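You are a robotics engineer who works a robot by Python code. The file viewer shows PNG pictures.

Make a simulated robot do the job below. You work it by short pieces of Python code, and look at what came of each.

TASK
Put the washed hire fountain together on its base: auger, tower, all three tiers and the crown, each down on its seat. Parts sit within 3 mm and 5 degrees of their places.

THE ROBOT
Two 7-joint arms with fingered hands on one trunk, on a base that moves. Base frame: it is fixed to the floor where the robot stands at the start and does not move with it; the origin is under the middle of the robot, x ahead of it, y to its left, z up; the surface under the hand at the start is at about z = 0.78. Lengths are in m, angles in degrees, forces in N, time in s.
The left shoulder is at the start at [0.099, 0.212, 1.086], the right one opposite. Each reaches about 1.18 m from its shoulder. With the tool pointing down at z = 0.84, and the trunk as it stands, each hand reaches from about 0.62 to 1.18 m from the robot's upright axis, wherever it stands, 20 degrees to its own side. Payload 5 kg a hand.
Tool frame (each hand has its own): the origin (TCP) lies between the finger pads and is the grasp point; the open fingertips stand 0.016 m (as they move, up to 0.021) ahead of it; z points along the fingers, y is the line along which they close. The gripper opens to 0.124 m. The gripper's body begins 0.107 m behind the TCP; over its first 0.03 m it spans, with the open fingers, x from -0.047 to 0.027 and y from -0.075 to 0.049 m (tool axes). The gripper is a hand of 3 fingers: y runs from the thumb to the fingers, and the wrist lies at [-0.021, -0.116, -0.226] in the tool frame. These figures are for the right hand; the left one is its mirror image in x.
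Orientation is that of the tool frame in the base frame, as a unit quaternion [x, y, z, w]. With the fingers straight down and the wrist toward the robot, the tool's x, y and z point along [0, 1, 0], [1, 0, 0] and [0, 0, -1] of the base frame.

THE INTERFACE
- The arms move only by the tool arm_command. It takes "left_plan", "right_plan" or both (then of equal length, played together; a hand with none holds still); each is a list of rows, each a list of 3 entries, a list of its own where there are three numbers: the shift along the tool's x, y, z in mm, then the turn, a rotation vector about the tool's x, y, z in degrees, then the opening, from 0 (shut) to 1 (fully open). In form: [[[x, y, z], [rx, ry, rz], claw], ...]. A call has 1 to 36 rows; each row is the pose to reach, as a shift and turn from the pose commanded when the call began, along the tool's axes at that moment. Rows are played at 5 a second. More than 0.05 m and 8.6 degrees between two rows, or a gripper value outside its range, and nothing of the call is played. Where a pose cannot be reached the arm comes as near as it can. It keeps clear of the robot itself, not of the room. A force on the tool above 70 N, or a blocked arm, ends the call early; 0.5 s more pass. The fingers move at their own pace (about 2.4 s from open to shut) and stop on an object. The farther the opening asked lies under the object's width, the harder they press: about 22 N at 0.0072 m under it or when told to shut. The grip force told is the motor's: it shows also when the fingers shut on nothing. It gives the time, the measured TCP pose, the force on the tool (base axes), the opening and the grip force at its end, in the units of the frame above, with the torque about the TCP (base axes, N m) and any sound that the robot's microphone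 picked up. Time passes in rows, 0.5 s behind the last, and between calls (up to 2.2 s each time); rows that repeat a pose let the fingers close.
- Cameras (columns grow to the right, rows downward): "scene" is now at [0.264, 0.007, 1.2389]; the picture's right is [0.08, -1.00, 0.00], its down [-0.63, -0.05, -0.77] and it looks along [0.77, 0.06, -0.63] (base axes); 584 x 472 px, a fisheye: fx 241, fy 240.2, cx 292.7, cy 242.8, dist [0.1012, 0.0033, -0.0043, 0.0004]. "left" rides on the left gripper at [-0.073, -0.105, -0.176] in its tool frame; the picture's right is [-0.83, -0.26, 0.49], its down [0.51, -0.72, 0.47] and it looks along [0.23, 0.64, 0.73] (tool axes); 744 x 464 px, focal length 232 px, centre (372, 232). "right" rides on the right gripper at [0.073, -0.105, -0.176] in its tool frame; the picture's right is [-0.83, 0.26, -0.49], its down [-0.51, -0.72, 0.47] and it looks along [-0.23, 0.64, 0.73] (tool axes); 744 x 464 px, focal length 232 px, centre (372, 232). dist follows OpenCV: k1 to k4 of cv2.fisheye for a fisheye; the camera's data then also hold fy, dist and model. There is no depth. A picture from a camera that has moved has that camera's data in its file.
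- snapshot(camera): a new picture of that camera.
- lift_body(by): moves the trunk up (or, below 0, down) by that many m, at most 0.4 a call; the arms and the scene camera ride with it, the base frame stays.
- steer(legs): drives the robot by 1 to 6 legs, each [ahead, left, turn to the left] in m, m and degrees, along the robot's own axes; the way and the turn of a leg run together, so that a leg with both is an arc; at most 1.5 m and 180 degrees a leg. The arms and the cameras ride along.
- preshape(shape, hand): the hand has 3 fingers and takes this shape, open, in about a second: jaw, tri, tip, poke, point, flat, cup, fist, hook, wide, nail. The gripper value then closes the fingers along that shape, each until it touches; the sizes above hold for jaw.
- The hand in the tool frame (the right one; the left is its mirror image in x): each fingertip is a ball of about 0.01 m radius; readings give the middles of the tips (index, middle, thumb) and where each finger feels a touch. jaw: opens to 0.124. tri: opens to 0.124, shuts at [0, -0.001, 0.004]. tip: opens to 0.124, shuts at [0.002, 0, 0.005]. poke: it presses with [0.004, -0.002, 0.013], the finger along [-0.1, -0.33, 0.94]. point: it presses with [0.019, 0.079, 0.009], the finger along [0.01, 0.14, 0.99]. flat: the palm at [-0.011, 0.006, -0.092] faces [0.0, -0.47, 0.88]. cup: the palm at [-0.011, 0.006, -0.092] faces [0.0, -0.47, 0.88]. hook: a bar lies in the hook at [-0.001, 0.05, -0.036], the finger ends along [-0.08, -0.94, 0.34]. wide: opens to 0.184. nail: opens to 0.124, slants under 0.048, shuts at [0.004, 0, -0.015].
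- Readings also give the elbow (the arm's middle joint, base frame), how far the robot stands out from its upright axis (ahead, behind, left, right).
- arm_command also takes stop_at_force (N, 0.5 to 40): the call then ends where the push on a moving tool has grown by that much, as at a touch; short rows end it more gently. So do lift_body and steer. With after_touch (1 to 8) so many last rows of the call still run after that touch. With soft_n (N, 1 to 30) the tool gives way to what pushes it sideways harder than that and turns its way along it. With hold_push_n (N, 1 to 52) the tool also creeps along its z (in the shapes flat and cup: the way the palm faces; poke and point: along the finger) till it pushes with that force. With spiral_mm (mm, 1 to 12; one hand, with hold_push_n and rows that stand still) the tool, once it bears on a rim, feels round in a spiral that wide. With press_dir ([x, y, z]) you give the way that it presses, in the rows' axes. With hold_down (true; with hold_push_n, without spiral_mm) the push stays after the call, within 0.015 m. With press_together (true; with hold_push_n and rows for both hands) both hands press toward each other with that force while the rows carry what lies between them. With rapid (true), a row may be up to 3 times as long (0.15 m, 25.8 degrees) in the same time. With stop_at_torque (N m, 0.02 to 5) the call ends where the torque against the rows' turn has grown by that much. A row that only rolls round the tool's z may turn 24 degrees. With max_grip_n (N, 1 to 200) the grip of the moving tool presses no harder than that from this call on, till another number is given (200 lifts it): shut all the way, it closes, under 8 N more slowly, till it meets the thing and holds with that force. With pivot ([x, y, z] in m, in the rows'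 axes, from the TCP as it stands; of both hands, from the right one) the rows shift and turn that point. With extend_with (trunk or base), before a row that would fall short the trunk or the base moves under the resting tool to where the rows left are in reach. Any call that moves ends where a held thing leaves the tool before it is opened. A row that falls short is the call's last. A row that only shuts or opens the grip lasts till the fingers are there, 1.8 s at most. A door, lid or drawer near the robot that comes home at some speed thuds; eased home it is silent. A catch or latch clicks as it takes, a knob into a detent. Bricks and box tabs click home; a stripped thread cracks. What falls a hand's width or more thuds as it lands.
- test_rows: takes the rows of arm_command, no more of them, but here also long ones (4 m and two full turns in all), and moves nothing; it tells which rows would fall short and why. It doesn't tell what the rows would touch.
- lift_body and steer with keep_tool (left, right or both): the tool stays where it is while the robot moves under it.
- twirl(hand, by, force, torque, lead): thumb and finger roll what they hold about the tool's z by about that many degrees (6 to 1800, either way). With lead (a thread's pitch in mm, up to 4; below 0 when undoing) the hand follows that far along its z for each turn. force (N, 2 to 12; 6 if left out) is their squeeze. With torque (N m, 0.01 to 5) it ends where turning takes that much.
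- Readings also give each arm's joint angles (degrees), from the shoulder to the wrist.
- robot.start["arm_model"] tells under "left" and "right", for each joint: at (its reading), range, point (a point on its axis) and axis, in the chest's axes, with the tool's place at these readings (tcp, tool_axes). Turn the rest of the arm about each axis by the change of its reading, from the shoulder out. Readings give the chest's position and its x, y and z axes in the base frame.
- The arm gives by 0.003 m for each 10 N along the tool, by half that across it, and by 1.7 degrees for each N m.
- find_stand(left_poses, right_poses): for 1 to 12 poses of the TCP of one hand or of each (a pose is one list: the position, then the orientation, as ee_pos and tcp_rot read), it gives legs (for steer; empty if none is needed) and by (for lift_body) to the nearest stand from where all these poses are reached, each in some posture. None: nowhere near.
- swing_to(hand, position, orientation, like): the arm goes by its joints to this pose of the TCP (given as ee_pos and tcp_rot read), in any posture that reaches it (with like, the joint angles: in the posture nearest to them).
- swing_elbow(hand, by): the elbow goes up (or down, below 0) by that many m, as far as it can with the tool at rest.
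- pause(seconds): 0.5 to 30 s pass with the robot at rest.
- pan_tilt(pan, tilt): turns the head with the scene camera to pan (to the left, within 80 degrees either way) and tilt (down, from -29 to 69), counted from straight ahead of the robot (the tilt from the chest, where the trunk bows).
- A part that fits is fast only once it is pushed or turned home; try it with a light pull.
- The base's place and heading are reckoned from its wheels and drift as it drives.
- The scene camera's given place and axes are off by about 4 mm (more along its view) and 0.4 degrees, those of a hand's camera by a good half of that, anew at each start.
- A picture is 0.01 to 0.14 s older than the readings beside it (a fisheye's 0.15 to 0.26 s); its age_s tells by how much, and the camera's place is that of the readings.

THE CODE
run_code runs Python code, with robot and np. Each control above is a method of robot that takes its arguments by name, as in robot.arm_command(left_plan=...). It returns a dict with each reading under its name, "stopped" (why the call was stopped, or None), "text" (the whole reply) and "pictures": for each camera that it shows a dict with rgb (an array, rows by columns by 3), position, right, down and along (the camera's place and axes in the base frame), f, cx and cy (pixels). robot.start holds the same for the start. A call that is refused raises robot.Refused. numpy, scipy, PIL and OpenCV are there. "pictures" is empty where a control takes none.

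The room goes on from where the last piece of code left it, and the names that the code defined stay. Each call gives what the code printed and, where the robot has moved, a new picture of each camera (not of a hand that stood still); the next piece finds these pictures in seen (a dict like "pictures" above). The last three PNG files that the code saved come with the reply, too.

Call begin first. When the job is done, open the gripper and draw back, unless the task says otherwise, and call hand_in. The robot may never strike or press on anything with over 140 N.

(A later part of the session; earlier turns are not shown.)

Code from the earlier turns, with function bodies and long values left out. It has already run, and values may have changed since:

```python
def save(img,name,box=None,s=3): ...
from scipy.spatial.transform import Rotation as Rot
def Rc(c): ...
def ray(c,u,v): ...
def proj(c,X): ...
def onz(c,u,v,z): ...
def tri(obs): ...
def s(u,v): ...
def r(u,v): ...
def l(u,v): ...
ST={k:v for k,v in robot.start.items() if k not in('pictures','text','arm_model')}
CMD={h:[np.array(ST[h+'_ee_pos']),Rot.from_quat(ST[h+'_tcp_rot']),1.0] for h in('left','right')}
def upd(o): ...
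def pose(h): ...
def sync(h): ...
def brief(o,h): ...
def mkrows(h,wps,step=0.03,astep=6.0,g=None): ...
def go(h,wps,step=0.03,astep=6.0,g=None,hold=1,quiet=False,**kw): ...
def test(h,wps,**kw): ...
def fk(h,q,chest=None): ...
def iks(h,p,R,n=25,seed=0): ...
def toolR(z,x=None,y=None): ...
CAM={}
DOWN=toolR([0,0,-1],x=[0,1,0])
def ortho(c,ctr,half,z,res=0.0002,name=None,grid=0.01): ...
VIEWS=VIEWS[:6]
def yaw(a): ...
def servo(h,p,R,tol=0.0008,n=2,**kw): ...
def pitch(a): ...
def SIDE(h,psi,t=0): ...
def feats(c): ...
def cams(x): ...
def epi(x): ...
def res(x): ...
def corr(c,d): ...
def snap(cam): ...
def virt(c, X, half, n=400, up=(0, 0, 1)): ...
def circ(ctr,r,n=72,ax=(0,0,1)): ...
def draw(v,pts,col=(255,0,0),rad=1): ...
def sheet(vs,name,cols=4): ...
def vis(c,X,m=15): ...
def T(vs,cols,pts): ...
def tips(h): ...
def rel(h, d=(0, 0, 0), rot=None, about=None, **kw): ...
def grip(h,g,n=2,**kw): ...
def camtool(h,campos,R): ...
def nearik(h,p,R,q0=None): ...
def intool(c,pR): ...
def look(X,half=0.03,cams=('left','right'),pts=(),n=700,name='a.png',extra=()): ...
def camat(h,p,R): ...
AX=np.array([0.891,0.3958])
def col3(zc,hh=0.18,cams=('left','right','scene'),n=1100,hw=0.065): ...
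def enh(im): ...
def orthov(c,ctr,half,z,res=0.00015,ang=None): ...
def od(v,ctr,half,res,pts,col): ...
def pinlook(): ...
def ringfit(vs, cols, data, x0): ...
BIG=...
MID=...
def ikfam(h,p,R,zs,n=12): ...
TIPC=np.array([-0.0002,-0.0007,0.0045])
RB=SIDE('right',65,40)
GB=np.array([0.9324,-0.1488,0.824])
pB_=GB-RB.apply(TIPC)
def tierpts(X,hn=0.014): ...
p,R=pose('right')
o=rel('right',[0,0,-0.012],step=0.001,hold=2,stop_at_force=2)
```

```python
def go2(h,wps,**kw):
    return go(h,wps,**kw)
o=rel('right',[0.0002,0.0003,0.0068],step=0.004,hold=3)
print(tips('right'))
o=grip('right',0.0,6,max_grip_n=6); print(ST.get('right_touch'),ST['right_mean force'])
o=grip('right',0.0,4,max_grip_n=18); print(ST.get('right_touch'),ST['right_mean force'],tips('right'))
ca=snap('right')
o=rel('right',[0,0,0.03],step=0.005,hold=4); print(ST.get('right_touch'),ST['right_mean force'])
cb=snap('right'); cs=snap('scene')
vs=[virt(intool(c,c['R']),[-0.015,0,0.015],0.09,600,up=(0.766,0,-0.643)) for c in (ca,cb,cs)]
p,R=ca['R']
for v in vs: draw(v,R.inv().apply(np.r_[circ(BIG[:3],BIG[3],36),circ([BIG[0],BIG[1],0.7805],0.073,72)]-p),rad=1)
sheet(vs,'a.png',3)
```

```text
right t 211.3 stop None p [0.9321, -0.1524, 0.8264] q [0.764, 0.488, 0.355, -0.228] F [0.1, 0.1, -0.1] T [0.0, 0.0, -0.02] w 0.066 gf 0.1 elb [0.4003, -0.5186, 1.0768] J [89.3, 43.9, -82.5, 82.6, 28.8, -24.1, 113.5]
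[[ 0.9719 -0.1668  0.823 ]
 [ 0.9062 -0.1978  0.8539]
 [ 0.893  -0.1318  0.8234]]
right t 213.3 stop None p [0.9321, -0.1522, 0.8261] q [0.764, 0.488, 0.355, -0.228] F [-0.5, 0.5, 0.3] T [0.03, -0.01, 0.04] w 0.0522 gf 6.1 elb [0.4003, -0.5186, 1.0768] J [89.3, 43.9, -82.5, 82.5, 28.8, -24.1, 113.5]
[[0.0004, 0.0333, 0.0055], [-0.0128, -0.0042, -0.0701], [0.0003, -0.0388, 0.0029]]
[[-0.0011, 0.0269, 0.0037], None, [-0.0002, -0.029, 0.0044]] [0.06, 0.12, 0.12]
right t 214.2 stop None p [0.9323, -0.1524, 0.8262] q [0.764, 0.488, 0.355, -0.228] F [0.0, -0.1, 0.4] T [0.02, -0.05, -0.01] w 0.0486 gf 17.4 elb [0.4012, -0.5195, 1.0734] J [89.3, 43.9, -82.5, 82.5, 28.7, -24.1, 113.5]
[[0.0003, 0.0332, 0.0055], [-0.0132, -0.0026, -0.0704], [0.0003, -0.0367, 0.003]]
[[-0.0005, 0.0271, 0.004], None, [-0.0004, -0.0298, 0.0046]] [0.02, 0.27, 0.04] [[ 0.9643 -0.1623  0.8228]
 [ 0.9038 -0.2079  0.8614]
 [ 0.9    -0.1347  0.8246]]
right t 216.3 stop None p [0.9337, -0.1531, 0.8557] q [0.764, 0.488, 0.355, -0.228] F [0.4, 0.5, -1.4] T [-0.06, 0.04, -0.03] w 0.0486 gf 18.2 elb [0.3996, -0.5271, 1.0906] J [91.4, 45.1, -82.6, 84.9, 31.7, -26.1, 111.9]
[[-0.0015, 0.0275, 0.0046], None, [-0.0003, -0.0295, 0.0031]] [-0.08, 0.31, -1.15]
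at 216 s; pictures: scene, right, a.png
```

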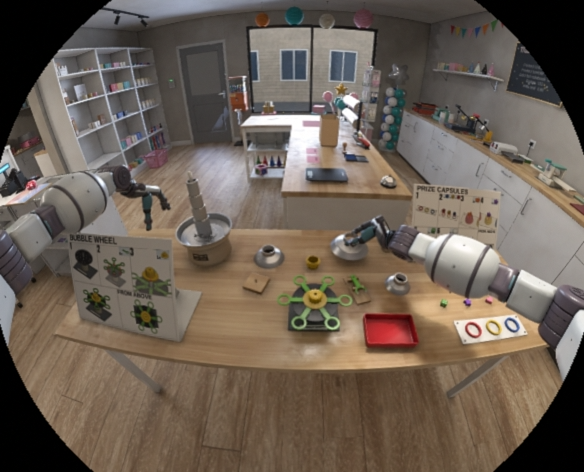

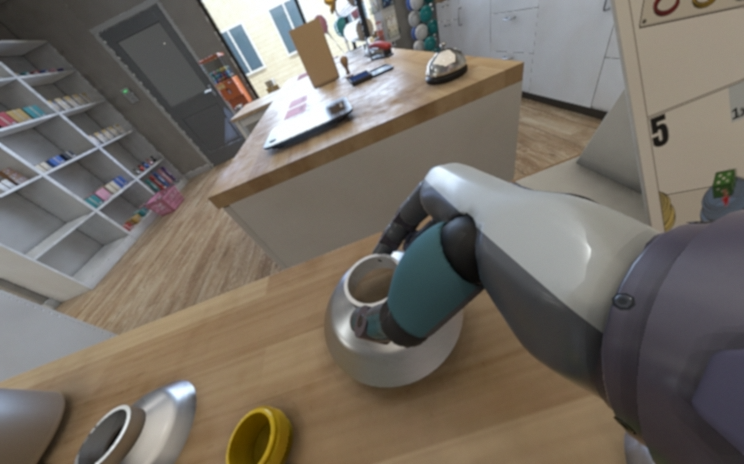

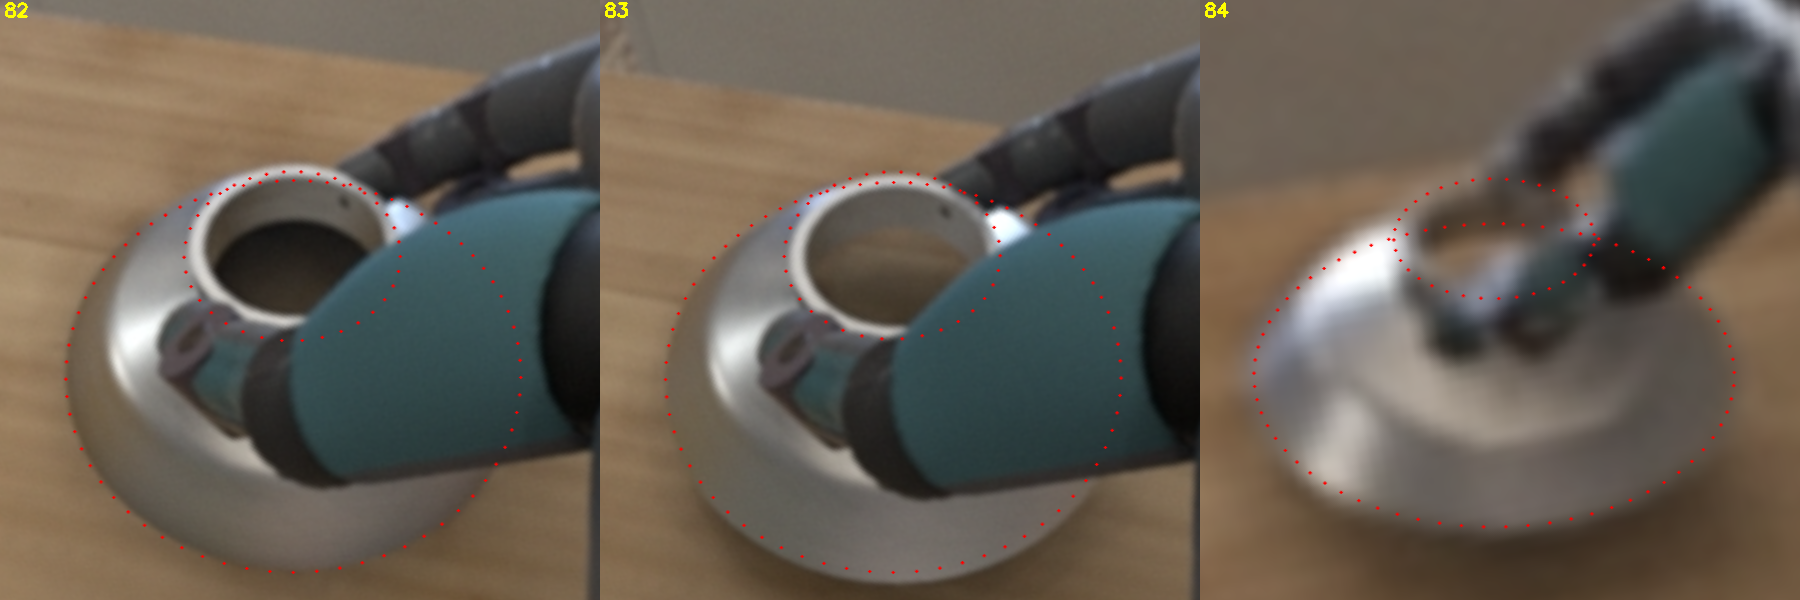

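```python
for c in [c for c in VIEWS if c['cam']=='right' and 'R' in c][-12:]:
    p,R=c['R']; print(c['id'],R.inv().apply(c['raw']['position']-p),np.degrees(((R*CAM['right'][1]).inv()*Rot.from_matrix(Rc(c['raw']).T)).as_rotvec()))
RP=SIDE('right',85,40)
sync('right')
go('right',[([0.92,-0.12,1.0],RB),([0.86,0.2,1.2],RP)],step=0.02,hold=2); print(ST.get('right_touch'))
sync('left')
go('left',[([0.92,0.61,1.05],DOWN)],hold=0)
RO=yaw(-35)*pitch(30)*DOWN; pO=camtool('left',[0.77,0.63,1.24],RO); print(pO)
go('left',[(pO,RO)],hold=3)
print(fk('left',ST['left_joint angles'])[2][3:6])
```

```text
60 [ 0.0742 -0.106  -0.1758] [-0.0975  0.105   0.0483]
63 [ 0.0724 -0.1049 -0.175 ] [ 0.0001 -0.0721  0.1435]
66 [ 0.0737 -0.1064 -0.1763] [-0.0265 -0.0563  0.1804]
69 [ 0.0739 -0.1053 -0.1753] [-0.0703 -0.0464 -0.0111]
71 [ 0.0746 -0.1058 -0.1757] [ 0.035  -0.0232 -0.0199]
73 [ 0.0744 -0.1056 -0.1755] [0.0298 0.0031 0.1119]
75 [ 0.0727 -0.104  -0.1757] [ 0.0083 -0.0085  0.0963]
77 [ 0.0718 -0.1041 -0.1744] [-0.0528  0.0484  0.0446]
78 [ 0.0718 -0.1041 -0.1744] [-0.0528  0.0484  0.0446]
80 [ 0.0724 -0.105  -0.1762] [-0.067  -0.0294 -0.0367]
82 [ 0.0735 -0.1048 -0.1754] [ 0.0549 -0.1596  0.0293]
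83 [ 0.0719 -0.1068 -0.1763] [-0.0148 -0.0467 -0.042 ]
right t 222.6 stop None p [0.8567, 0.1991, 1.201] q [0.668, 0.612, 0.312, -0.285] F [0.8, -0.6, -1.9] T [0.0, -0.01, 0.0] w 0.0482 gf 18.4 elb [0.5252, -0.3633, 1.2556] J [118.1, 22.9, -81.1, 90.2, 59.2, -47.8, 100.6]
[[-0.001, 0.0271, 0.0038], None, [0.0005, -0.0299, 0.0036]]
left t 224.1 stop None p [0.9199, 0.6104, 1.0497] q [0.709, 0.706, -0.002, 0.002] F [0.0, 0.2, 0.7] T [0.01, 0.01, -0.01] w 0.1241 gf 0.1 elb [0.3641, 0.5913, 1.2304] J [114.4, 56.6, -79.6, 56.2, 85.2, -59.0, -1.2]
[0.9575 0.5871 1.1404]
left t 226.4 stop None p [0.9574, 0.588, 1.1416] q [0.855, 0.449, 0.123, 0.231] F [-0.5, 0.5, 1.0] T [-0.04, -0.01, -0.03] w 0.1241 gf 0.0 elb [0.3837, 0.5747, 1.2061] J [106.9, 52.6, -55.9, 40.9, 121.2, -60.5, -60.8]
[[0.3842 0.5734 1.2039]
 [0.511  0.6441 1.2183]
 [0.7934 0.7255 1.2794]]
at 226 s; pictures: scene, right, left
```

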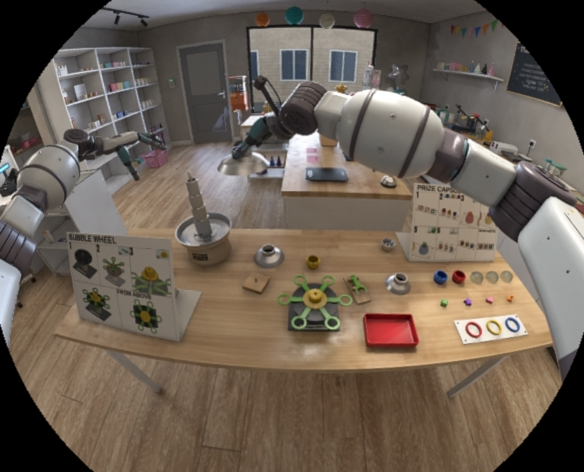

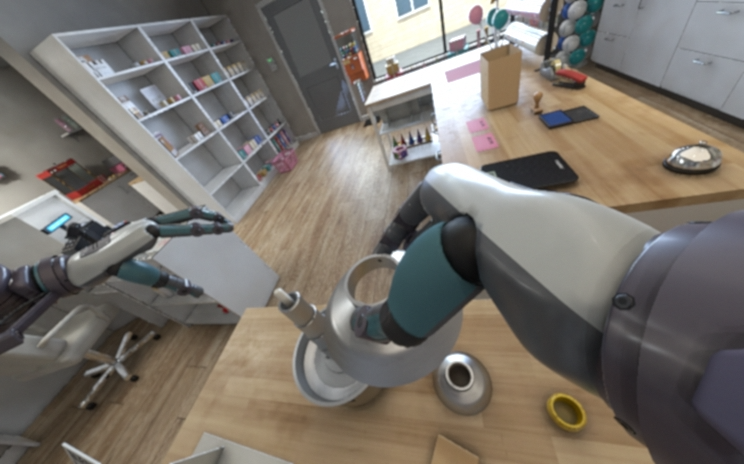

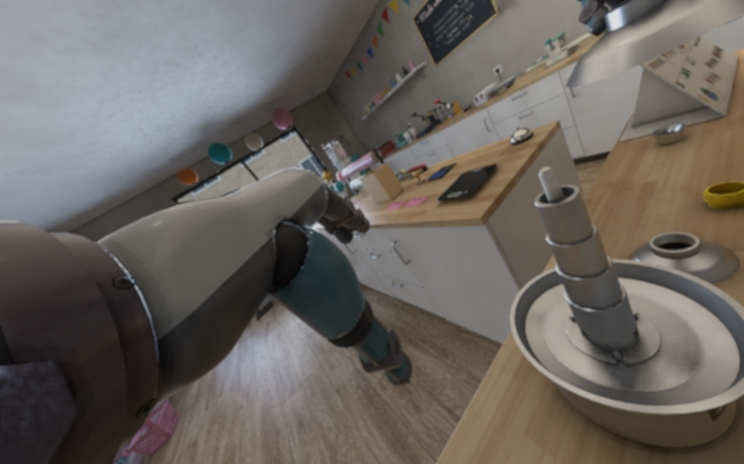

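```python
cl0=snap('left')
PIN=np.array([-0.0004,-0.0013,0.0043])
def pinchp(): p,R=pose('right'); return p+R.apply(PIN)
sync('right')
go('right',[(np.r_[AX,1.2]-RP.apply(PIN),RP)],step=0.015,hold=2)
sync('right')
go('right',[(np.r_[AX,1.12]-RP.apply(PIN),RP)],step=0.008,hold=3,stop_at_force=2.5); print(pinchp())
def tl(zc,half=0.085,cams=('left','right'),n=800,extra=None,name='a.png'):
    vs=[virt(snap(k),[*AX,zc],half,n) for k in cams]
    for v in vs:
        draw(v,[[*AX,z] for z in np.arange(0.871,1.2,0.02)],(0,255,0),1)
        if extra is not None: draw(v,extra,(255,0,0),1)
    sheet(vs,name,len(vs)); return vs
z=pinchp()[2]
vs=tl(1.10,extra=np.r_[circ([*AX,z+0.006],0.029,36),circ([*AX,z-0.0435],0.073,72)])
```

```text
right t 229.7 stop None p [0.8918, 0.3919, 1.2034] q [0.668, 0.612, 0.312, -0.285] F [-0.1, -0.1, -1.6] T [0.06, 0.01, 0.02] w 0.0489 gf 17.8 elb [0.5498, -0.1653, 1.269] J [119.3, -1.1, -82.0, 64.5, 58.1, -45.9, 99.3]
right t 233.8 stop None p [0.8931, 0.3937, 1.1223] q [0.668, 0.612, 0.312, -0.285] F [0.3, 0.4, -1.2] T [-0.02, 0.01, 0.0] w 0.0485 gf 18.2 elb [0.5475, -0.1724, 1.2221] J [114.8, -0.6, -84.8, 65.6, 52.4, -42.3, 103.0]
[0.8921 0.3968 1.1192]
at 234 s; pictures: scene, right, a.png
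```

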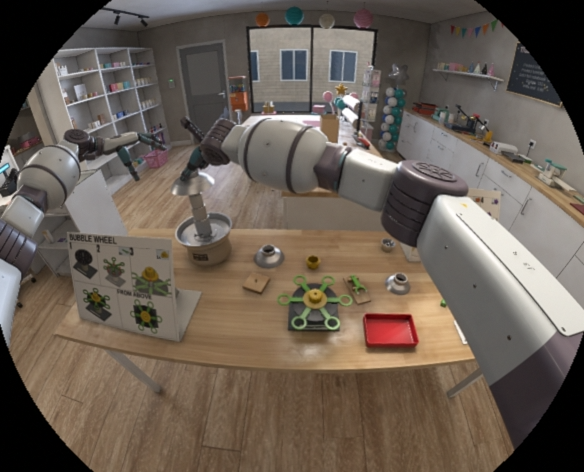

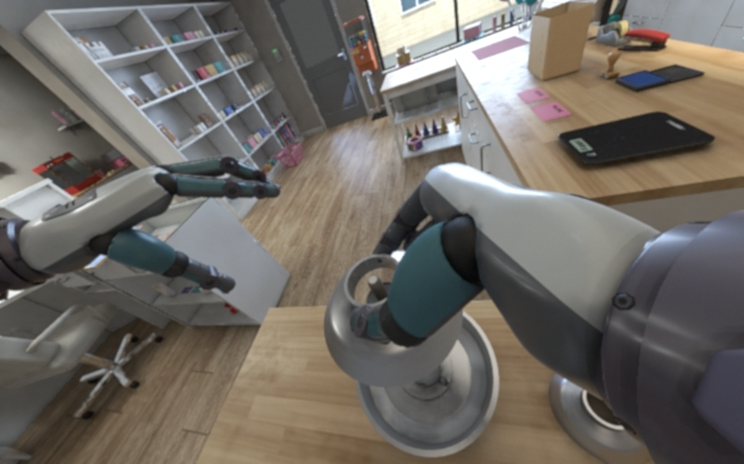

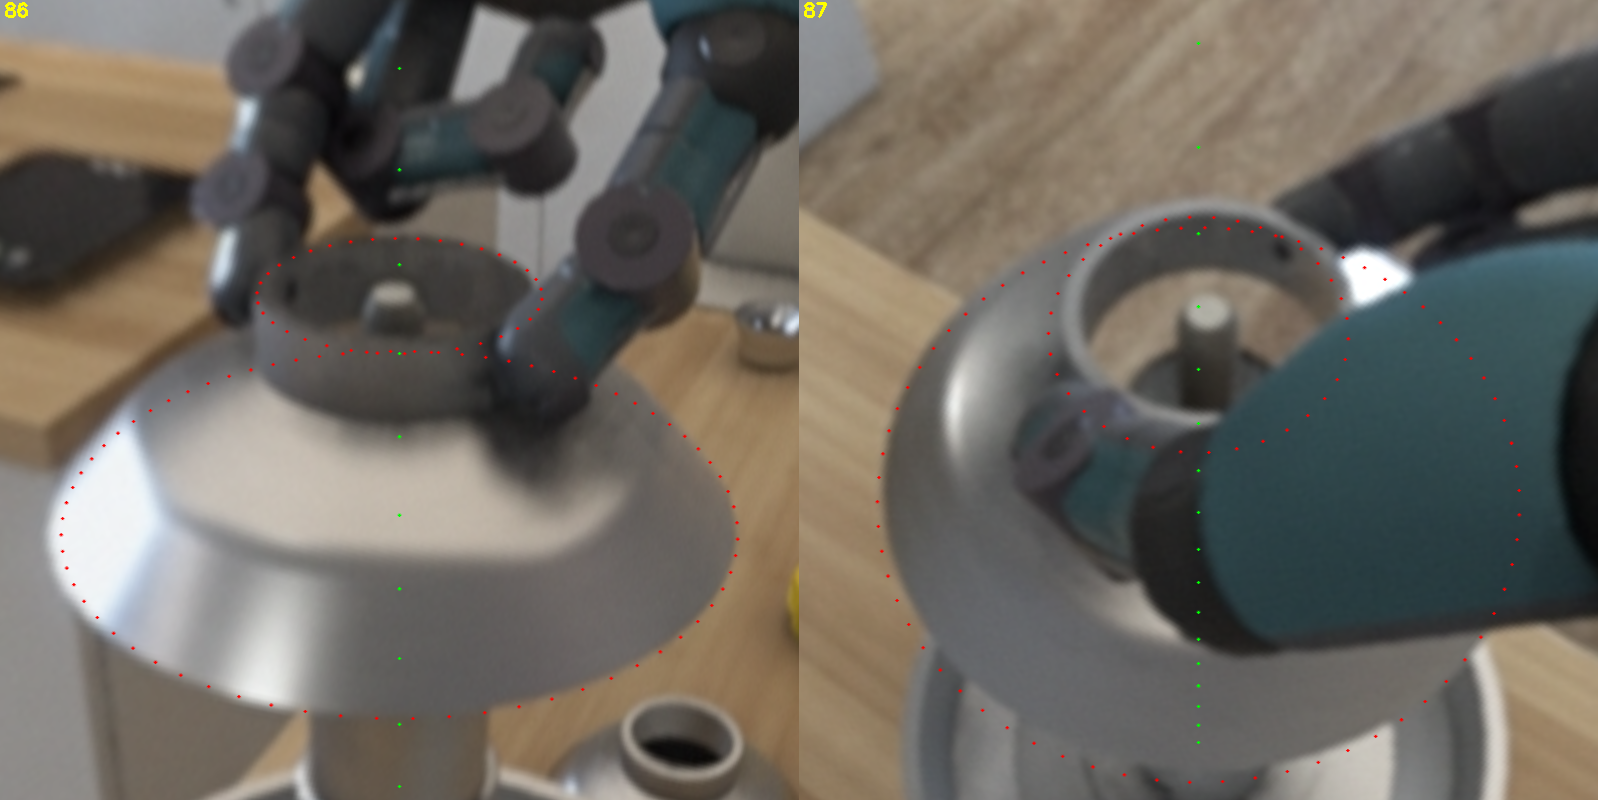

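```python
o=rel('right',[-0.0005,-0.0007,-0.097],step=0.005,hold=3,stop_at_force=2.5); print(pinchp(),ST.get('right_mean force'),ST.get('right_touch'))
z=pinchp()[2]
vs=tl(1.03,extra=np.r_[circ([*AX,z+0.006],0.029,36),circ([*AX,z-0.0435],0.073,72)],half=0.09)
```

```text
right t 238.6 stop None p [0.8929, 0.3921, 1.0255] q [0.668, 0.612, 0.312, -0.285] F [0.1, 0.2, -1.2] T [0.03, 0.01, -0.02] w 0.0485 gf 17.6 elb [0.5457, -0.1669, 1.1686] J [108.0, -0.9, -87.0, 64.5, 44.5, -37.8, 106.3]
[0.8919 0.3952 1.0224] [0.35, 0.27, -1.43] [[0.0003, 0.0261, 0.0039], None, [0.0012, -0.029, 0.0035]]
at 239 s; pictures: scene, right, a.png
```

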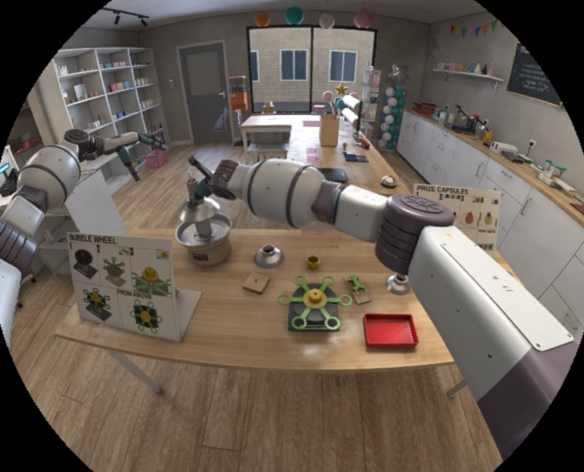

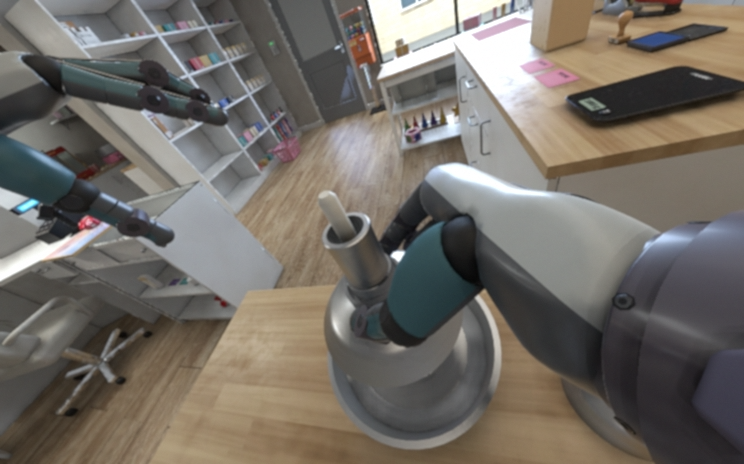

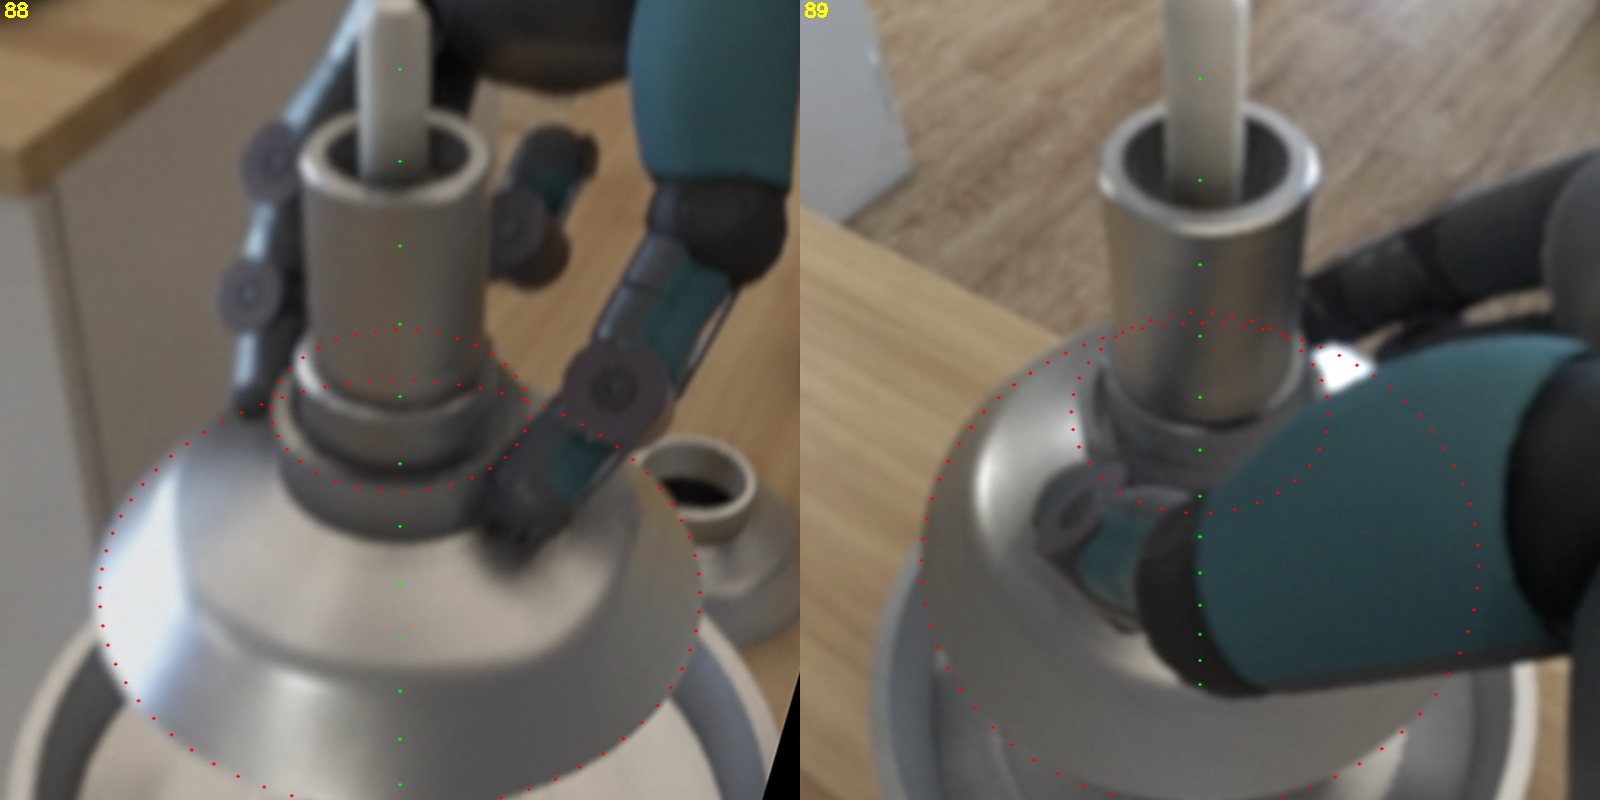

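```python
o=rel('right',[0,0.001,-0.003],step=0.003,hold=1,quiet=True)
o=rel('right',[0,0,-0.03],step=0.0015,hold=2,stop_at_force=2.5); print(pinchp(),ST.get('right_mean force'),ST.get('right_touch'))
if not o['stopped']:
    o=rel('right',[0,0,-0.035],step=0.002,hold=2,stop_at_force=3); print(pinchp(),ST.get('right_mean force'),ST.get('right_touch'))
z=pinchp()[2]
vs=tl(z,extra=np.r_[circ([*AX,z+0.006],0.029,36),circ([*AX,z-0.0435],0.073,72)],half=0.09)
```

```text
right t 243.8 stop None p [0.8933, 0.3944, 0.9929] q [0.668, 0.612, 0.312, -0.285] F [0.7, -0.3, -1.5] T [-0.02, 0.01, 0.04] w 0.0485 gf 17.5 elb [0.5382, -0.1644, 1.1503] J [105.6, -1.2, -87.6, 63.3, 42.1, -36.1, 107.1]
[0.8923 0.3975 0.9898] [0.15, -0.06, -1.27] [[-0.0001, 0.0267, 0.0041], None, [0.0012, -0.0304, 0.0042]]
!! off by 0.0076 0.0
clock: 247.8
left_ee_pos: [0.9574, 0.5878, 1.1408]
left_tcp_rot: [0.855, 0.447, 0.121, 0.231]
left_force: [-0.2, 0.1, -0.5]
left_ft_torque: [-0.04, -0.01, -0.01]
left_grip_width: 0.1241
left_grasp_force: 0.1
left_shape: jaw
left_fingertips: [[-0.0084, 0.0709, 0.0037], [0.017, 0.0715, 0.0052], [0.0001, -0.0721, 0.0018]]
left_joint angles: [106.7, 52.5, -56.0, 40.7, 121.2, -60.5, -60.9]
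left_elbow: [0.3849, 0.5702, 1.2044]
right_ee_pos: [0.8925, 0.3938, 0.9654]
right_tcp_rot: [0.668, 0.612, 0.312, -0.285]
right_force: [0.4, -0.1, -0.2]
right_ft_torque: [-0.05, 0.0, -0.04]
right_grip_width: 0.048
right t 247.8 stop stopped in row 17 (right hand): the force on the tool changed by as much as was asked; the commanded pose now lies on the row's line, as far along as the tool got p [0.8925, 0.3938, 0.9654] q [0.668, 0.612, 0.312, -0.285] F [0.4, -0.1, -0.2] T [-0.05, 0.0, -0.04] w 0.0483 gf 17.6 elb [0.5368, -0.1609, 1.1377] J [104.0, -1.6, -88.4, 62.2, 40.1, -34.5, 108.0]
[0.8915 0.3969 0.9623] [0.15, -0.06, -1.27] [[-0.0001, 0.0261, 0.0038], None, [0.0012, -0.0301, 0.0052]]
at 248 s; pictures: scene, right, a.png
```

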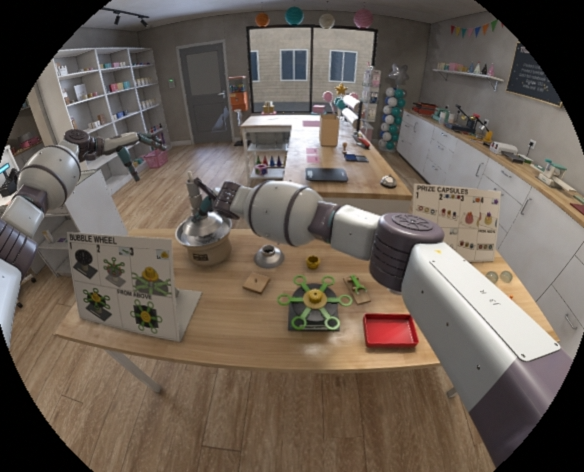

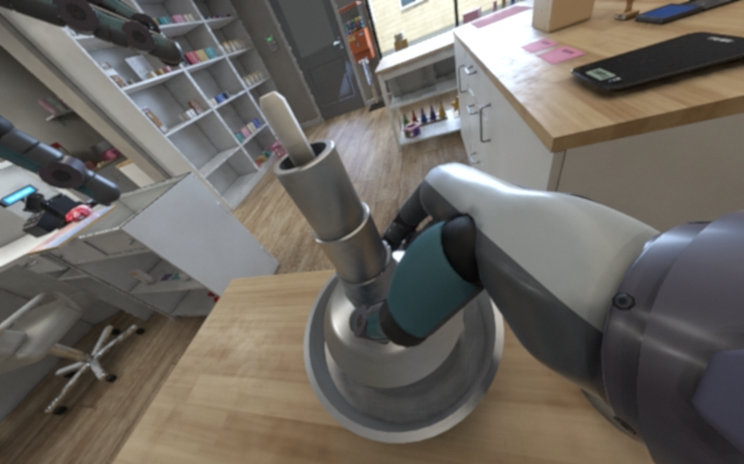

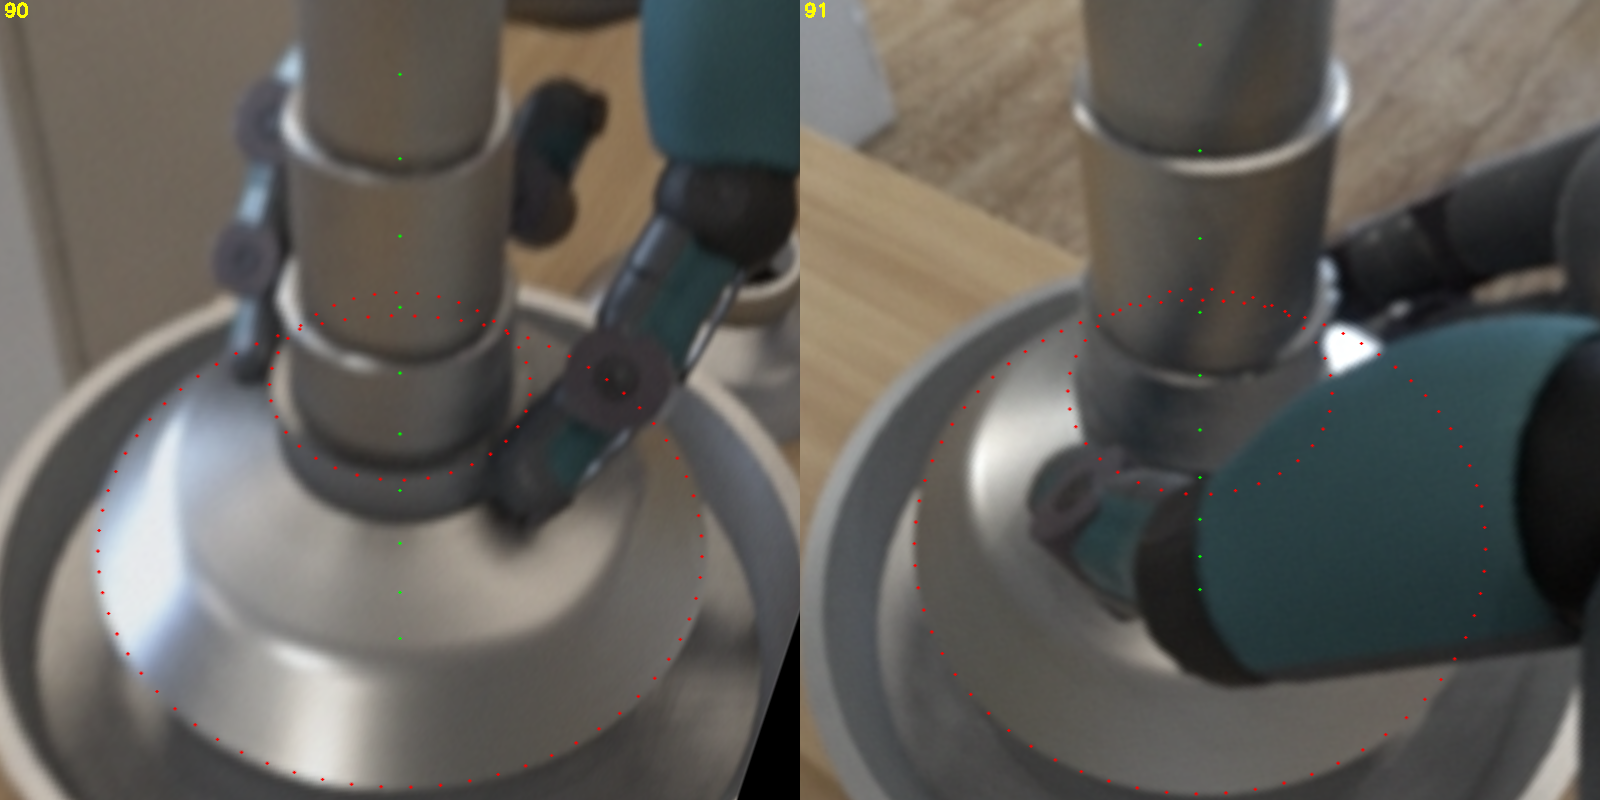

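```python
def go(h,wps,step=0.03,astep=6.0,g=None,hold=1,quiet=False,**kw):
    rows,end=mkrows(h,wps,step,astep,g)
    rows+= [rows[-1]]*hold
    assert len(rows)<=36,len(rows)
    ST.pop(h+'_mean force',None); ST.pop(h+'_touch',None)
    o=upd(robot.arm_command(**{h+'_plan':rows},**kw))
    CMD[h]=list(end)
    p,R=pose(h)
    e=np.linalg.norm(p-end[0]); ea=np.degrees((R.inv()*end[1]).magnitude())
    if o['stopped'] or e>0.004 or ea>2:
        print('!! off by',round(e,4),round(ea,2)); sync(h)
    if not quiet: brief(o,h)
    return o
o=rel('right',[0,0,-0.003],step=0.001,hold=3,stop_at_force=4); print(pinchp(),ST.get('right_mean force'))
def release(gs):
    o=upd(robot.arm_command(right_plan=[[[0,0,0],[0,0,0],g] for g in gs])); CMD['right'][2]=gs[-1]; brief(o,'right')
o=rel('right',[0,0,0.001],hold=2,quiet=True); print(pinchp(),ST.get('right_mean force'))
release((0.42,0.48,0.55,0.65,0.7,0.7))
p,R=pose('right'); z=R.apply([0,0,1])
rel('right',-0.02*z+[0,0,0.005],step=0.008,hold=0,quiet=True,stop_at_force=4)
rel('right',-0.08*z,step=0.02,hold=3)
vs=tl(0.96,half=0.09,extra=np.r_[circ([*AX,0.9683],0.029,36),circ([*AX,0.9188],0.073,72)])
```

```text
!! off by 0.0028 0.0
right t 249.3 stop stopped in row 5 (right hand): the force on the tool changed by as much as was asked; the commanded pose now lies on the row's line, as far along as the tool got p [0.8924, 0.3936, 0.9652] q [0.668, 0.612, 0.312, -0.285] F [0.1, 0.2, 1.2] T [-0.01, -0.06, 0.03] w 0.0483 gf 18.2 elb [0.5368, -0.1633, 1.1331] J [103.9, -1.5, -88.2, 62.2, 40.0, -34.5, 107.9]
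[0.8914 0.3967 0.9621] [0.47, 1.09, 4.95]
[0.8914 0.3967 0.9625] [-0.17, -0.17, -1.01]
right t 252.7 stop None p [0.8917, 0.3931, 0.9665] q [0.668, 0.612, 0.312, -0.285] F [-0.5, -0.5, -0.7] T [-0.02, 0.0, 0.01] w 0.0877 gf 0.0 elb [0.5368, -0.1633, 1.1331] J [103.9, -1.5, -88.2, 62.3, 40.2, -34.6, 107.9]
right t 255.8 stop None p [0.8865, 0.3181, 1.0351] q [0.667, 0.612, 0.314, -0.287] F [0.8, -0.4, -0.5] T [-0.03, -0.01, 0.01] w 0.0877 gf 0.1 elb [0.5434, -0.2456, 1.1702] J [108.0, 8.6, -86.4, 75.2, 44.6, -39.2, 106.8]
at 256 s; pictures: scene, right, a.png
```

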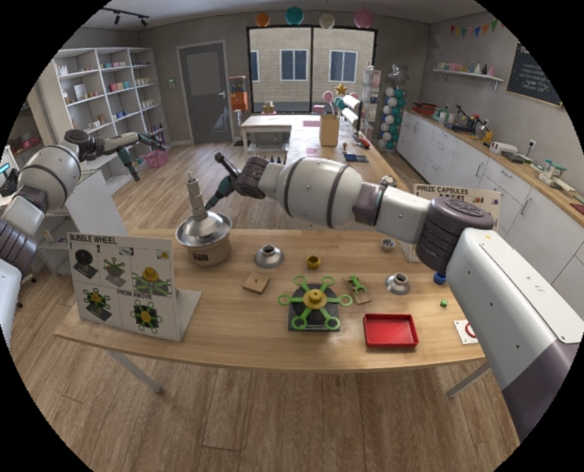

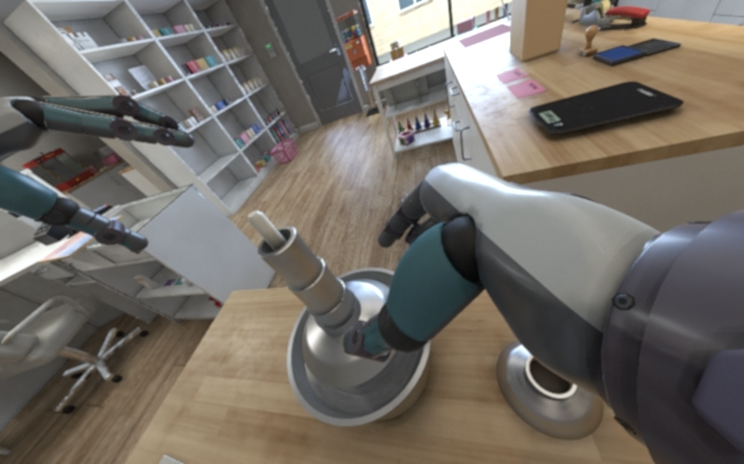

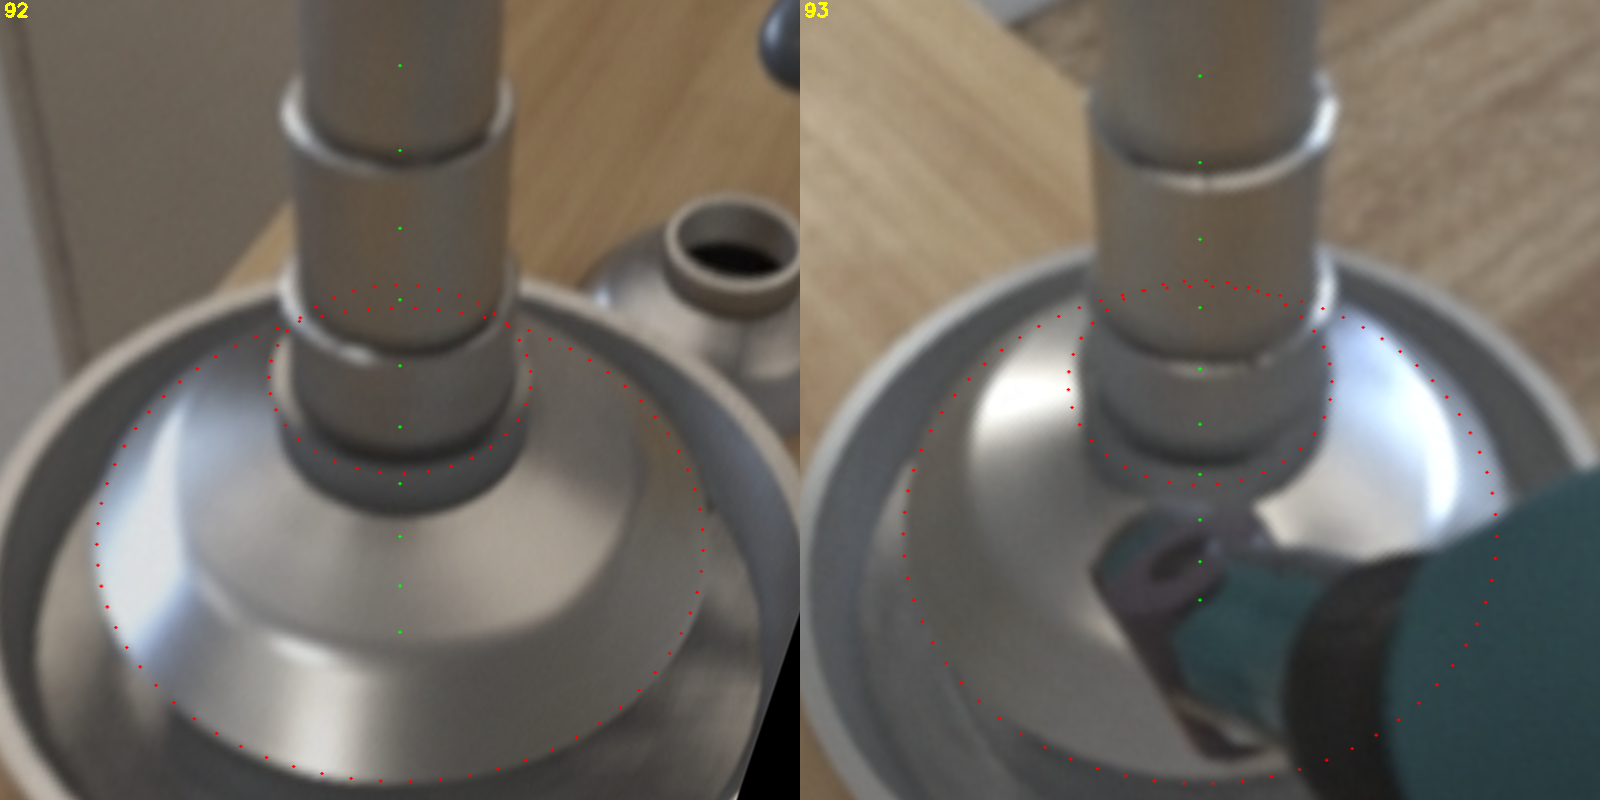

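```python
print(tri([(VIEWS[2],299.5,247),(VIEWS[1],228,269)]),tri([(VIEWS[2],335,248),(VIEWS[1],273,288)]))
RM=SIDE('right',93,45)
GM=np.array([0.8815,0.1559,0.8175]); pM=GM-RM.apply(TIPC)
sync('right')
test('right',[([0.88,0.16,1.03],RM),(pM,RM),(pM+[0,0,0.38],RM),(np.r_[AX,1.2],SIDE('right',85,45)),(np.r_[AX,1.0],SIDE('right',85,45))])
go('right',[([0.88,0.17,1.03],RM),(pM+[0,0,0.10],RM)],hold=1,g=0.65)
sync('right')
go('right',[(pM+[0,0,0.035],RM)],step=0.015,hold=3)
print(fk('right',ST['right_joint angles'])[2][3:6])
vs=look(GM+[0,0,0.015],0.08,cams=('right','left'),pts=[(tierpts(MID),(255,0,0)),(tips('right'),(0,255,0))])
```

```text
(array([0.7039, 0.0291, 0.8603]), [array([0.3, 0.1]), array([-0.3, -0.2])]) (array([ 0.7089, -0.0568,  0.8583]), [array([0.2, 0.1]), array([-0.2, -0.2])])
every row is in reach
right fingertips at the last pose, as now bent (base frame): [[0.944, 0.393, 0.996], [0.882, 0.345, 1.031], [0.837, 0.402, 0.997]]
right t 258.2 stop None p [0.8818, 0.1501, 0.9212] q [0.637, 0.67, 0.263, -0.275] F [0.3, 0.6, -1.2] T [0.02, 0.03, 0.01] w 0.0814 gf 0.1 elb [0.5133, -0.3776, 1.1469] J [105.0, 24.4, -93.2, 80.7, 59.0, -27.0, 84.6]
right t 259.9 stop None p [0.8835, 0.1542, 0.8552] q [0.636, 0.669, 0.265, -0.279] F [0.4, 0.2, 0.3] T [0.0, -0.01, 0.01] w 0.0814 gf 0.0 elb [0.505, -0.3602, 1.1084] J [100.3, 22.4, -93.6, 76.3, 56.0, -22.8, 84.1]
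[[ 0.5065 -0.3618  1.1073]
 [ 0.6116 -0.2691  1.0673]
 [ 0.7756 -0.027   0.999 ]]
at 260 s; pictures: scene, right, a.png
```

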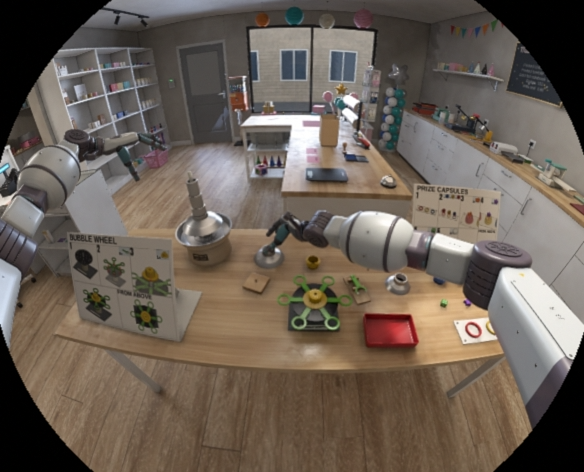

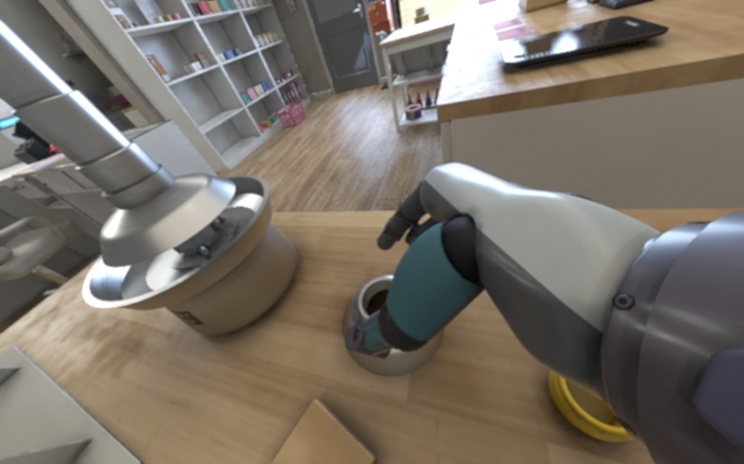

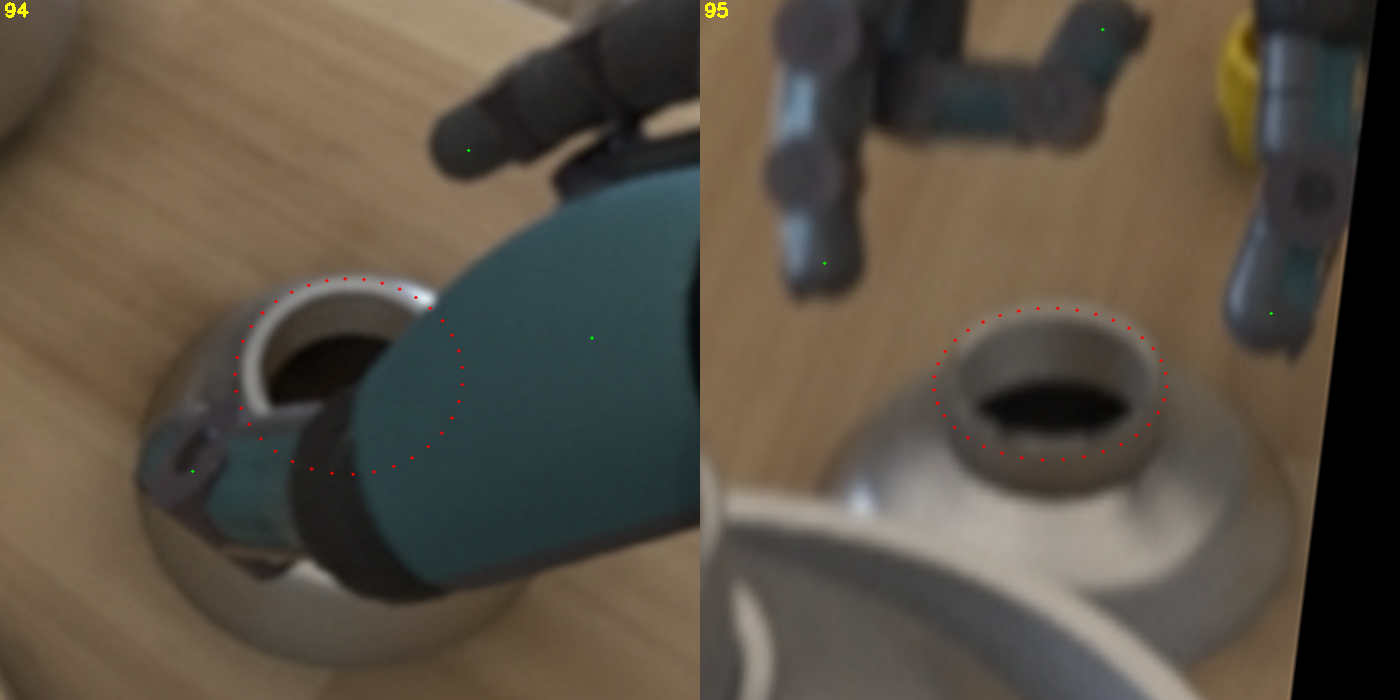

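```python
sync('right')
go('right',[(pM+[-0.0005,0,0.003],RM)],step=0.006,hold=3,stop_at_force=2.5)
p,R=pose('right'); print(R.inv().apply(GM-p), tips('right'))
grip('right',0.49,3)
o=rel('right',[0,0,-0.014],step=0.001,hold=2,stop_at_force=2)
print(tips('right'),ST.get('right_touch'))
o=rel('right',[0,0,0.0068],step=0.004,hold=3)
print(tips('right'))
vs=look(GM,0.06,cams=('right','left'),pts=[(tierpts(MID),(255,0,0)),(tips('right'),(0,255,0))])
```

```text
right t 261.9 stop None p [0.8813, 0.1539, 0.8238] q [0.635, 0.673, 0.26, -0.277] F [0.2, 0.3, -0.2] T [0.04, 0.0, -0.01] w 0.0814 gf 0.0 elb [0.5063, -0.3533, 1.0995] J [99.3, 21.6, -95.6, 74.2, 55.6, -20.3, 83.8]
[-0.003   0.0003  0.0059] [[0.9306 0.1607 0.8202]
 [0.8799 0.1044 0.8557]
 [0.8292 0.1543 0.821 ]]
right t 263.5 stop None p [0.8813, 0.1539, 0.8238] q [0.635, 0.673, 0.26, -0.277] F [-0.5, 0.0, 0.3] T [-0.01, 0.0, -0.01] w 0.0606 gf 0.0 elb [0.5063, -0.3533, 1.0995] J [99.3, 21.6, -95.6, 74.2, 55.6, -20.3, 83.9]
[[-0.0002, 0.04, 0.0056], [-0.0127, -0.0044, -0.0574], [-0.0005, -0.0406, 0.0031]]
!! off by 0.0043 0.26
right t 266.8 stop stopped in row 14 (right hand): the force on the tool changed by as much as was asked; the commanded pose now lies on the row's line, as far along as the tool got p [0.8811, 0.1519, 0.8136] q [0.634, 0.673, 0.262, -0.277] F [1.7, -0.2, 0.5] T [0.0, -0.06, 0.02] w 0.0608 gf 0.2 elb [0.5041, -0.3512, 1.0923] J [98.4, 21.4, -95.4, 73.5, 55.2, -19.7, 83.5]
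[[0.9208 0.1581 0.8095]
 [0.8796 0.1023 0.8454]
 [0.8405 0.1513 0.811 ]] [[-0.0083, 0.0435, 0.0154], None, None]
right t 267.9 stop None p [0.8813, 0.1539, 0.8197] q [0.635, 0.673, 0.26, -0.277] F [-0.3, -0.7, 1.4] T [0.03, 0.01, 0.01] w 0.0605 gf 0.1 elb [0.5035, -0.3542, 1.0953] J [98.8, 21.5, -95.2, 74.0, 55.5, -20.3, 83.5]
[[0.921  0.16   0.8155]
 [0.8799 0.1044 0.8516]
 [0.8407 0.1533 0.8172]]
at 268 s; pictures: scene, right, a.png
```

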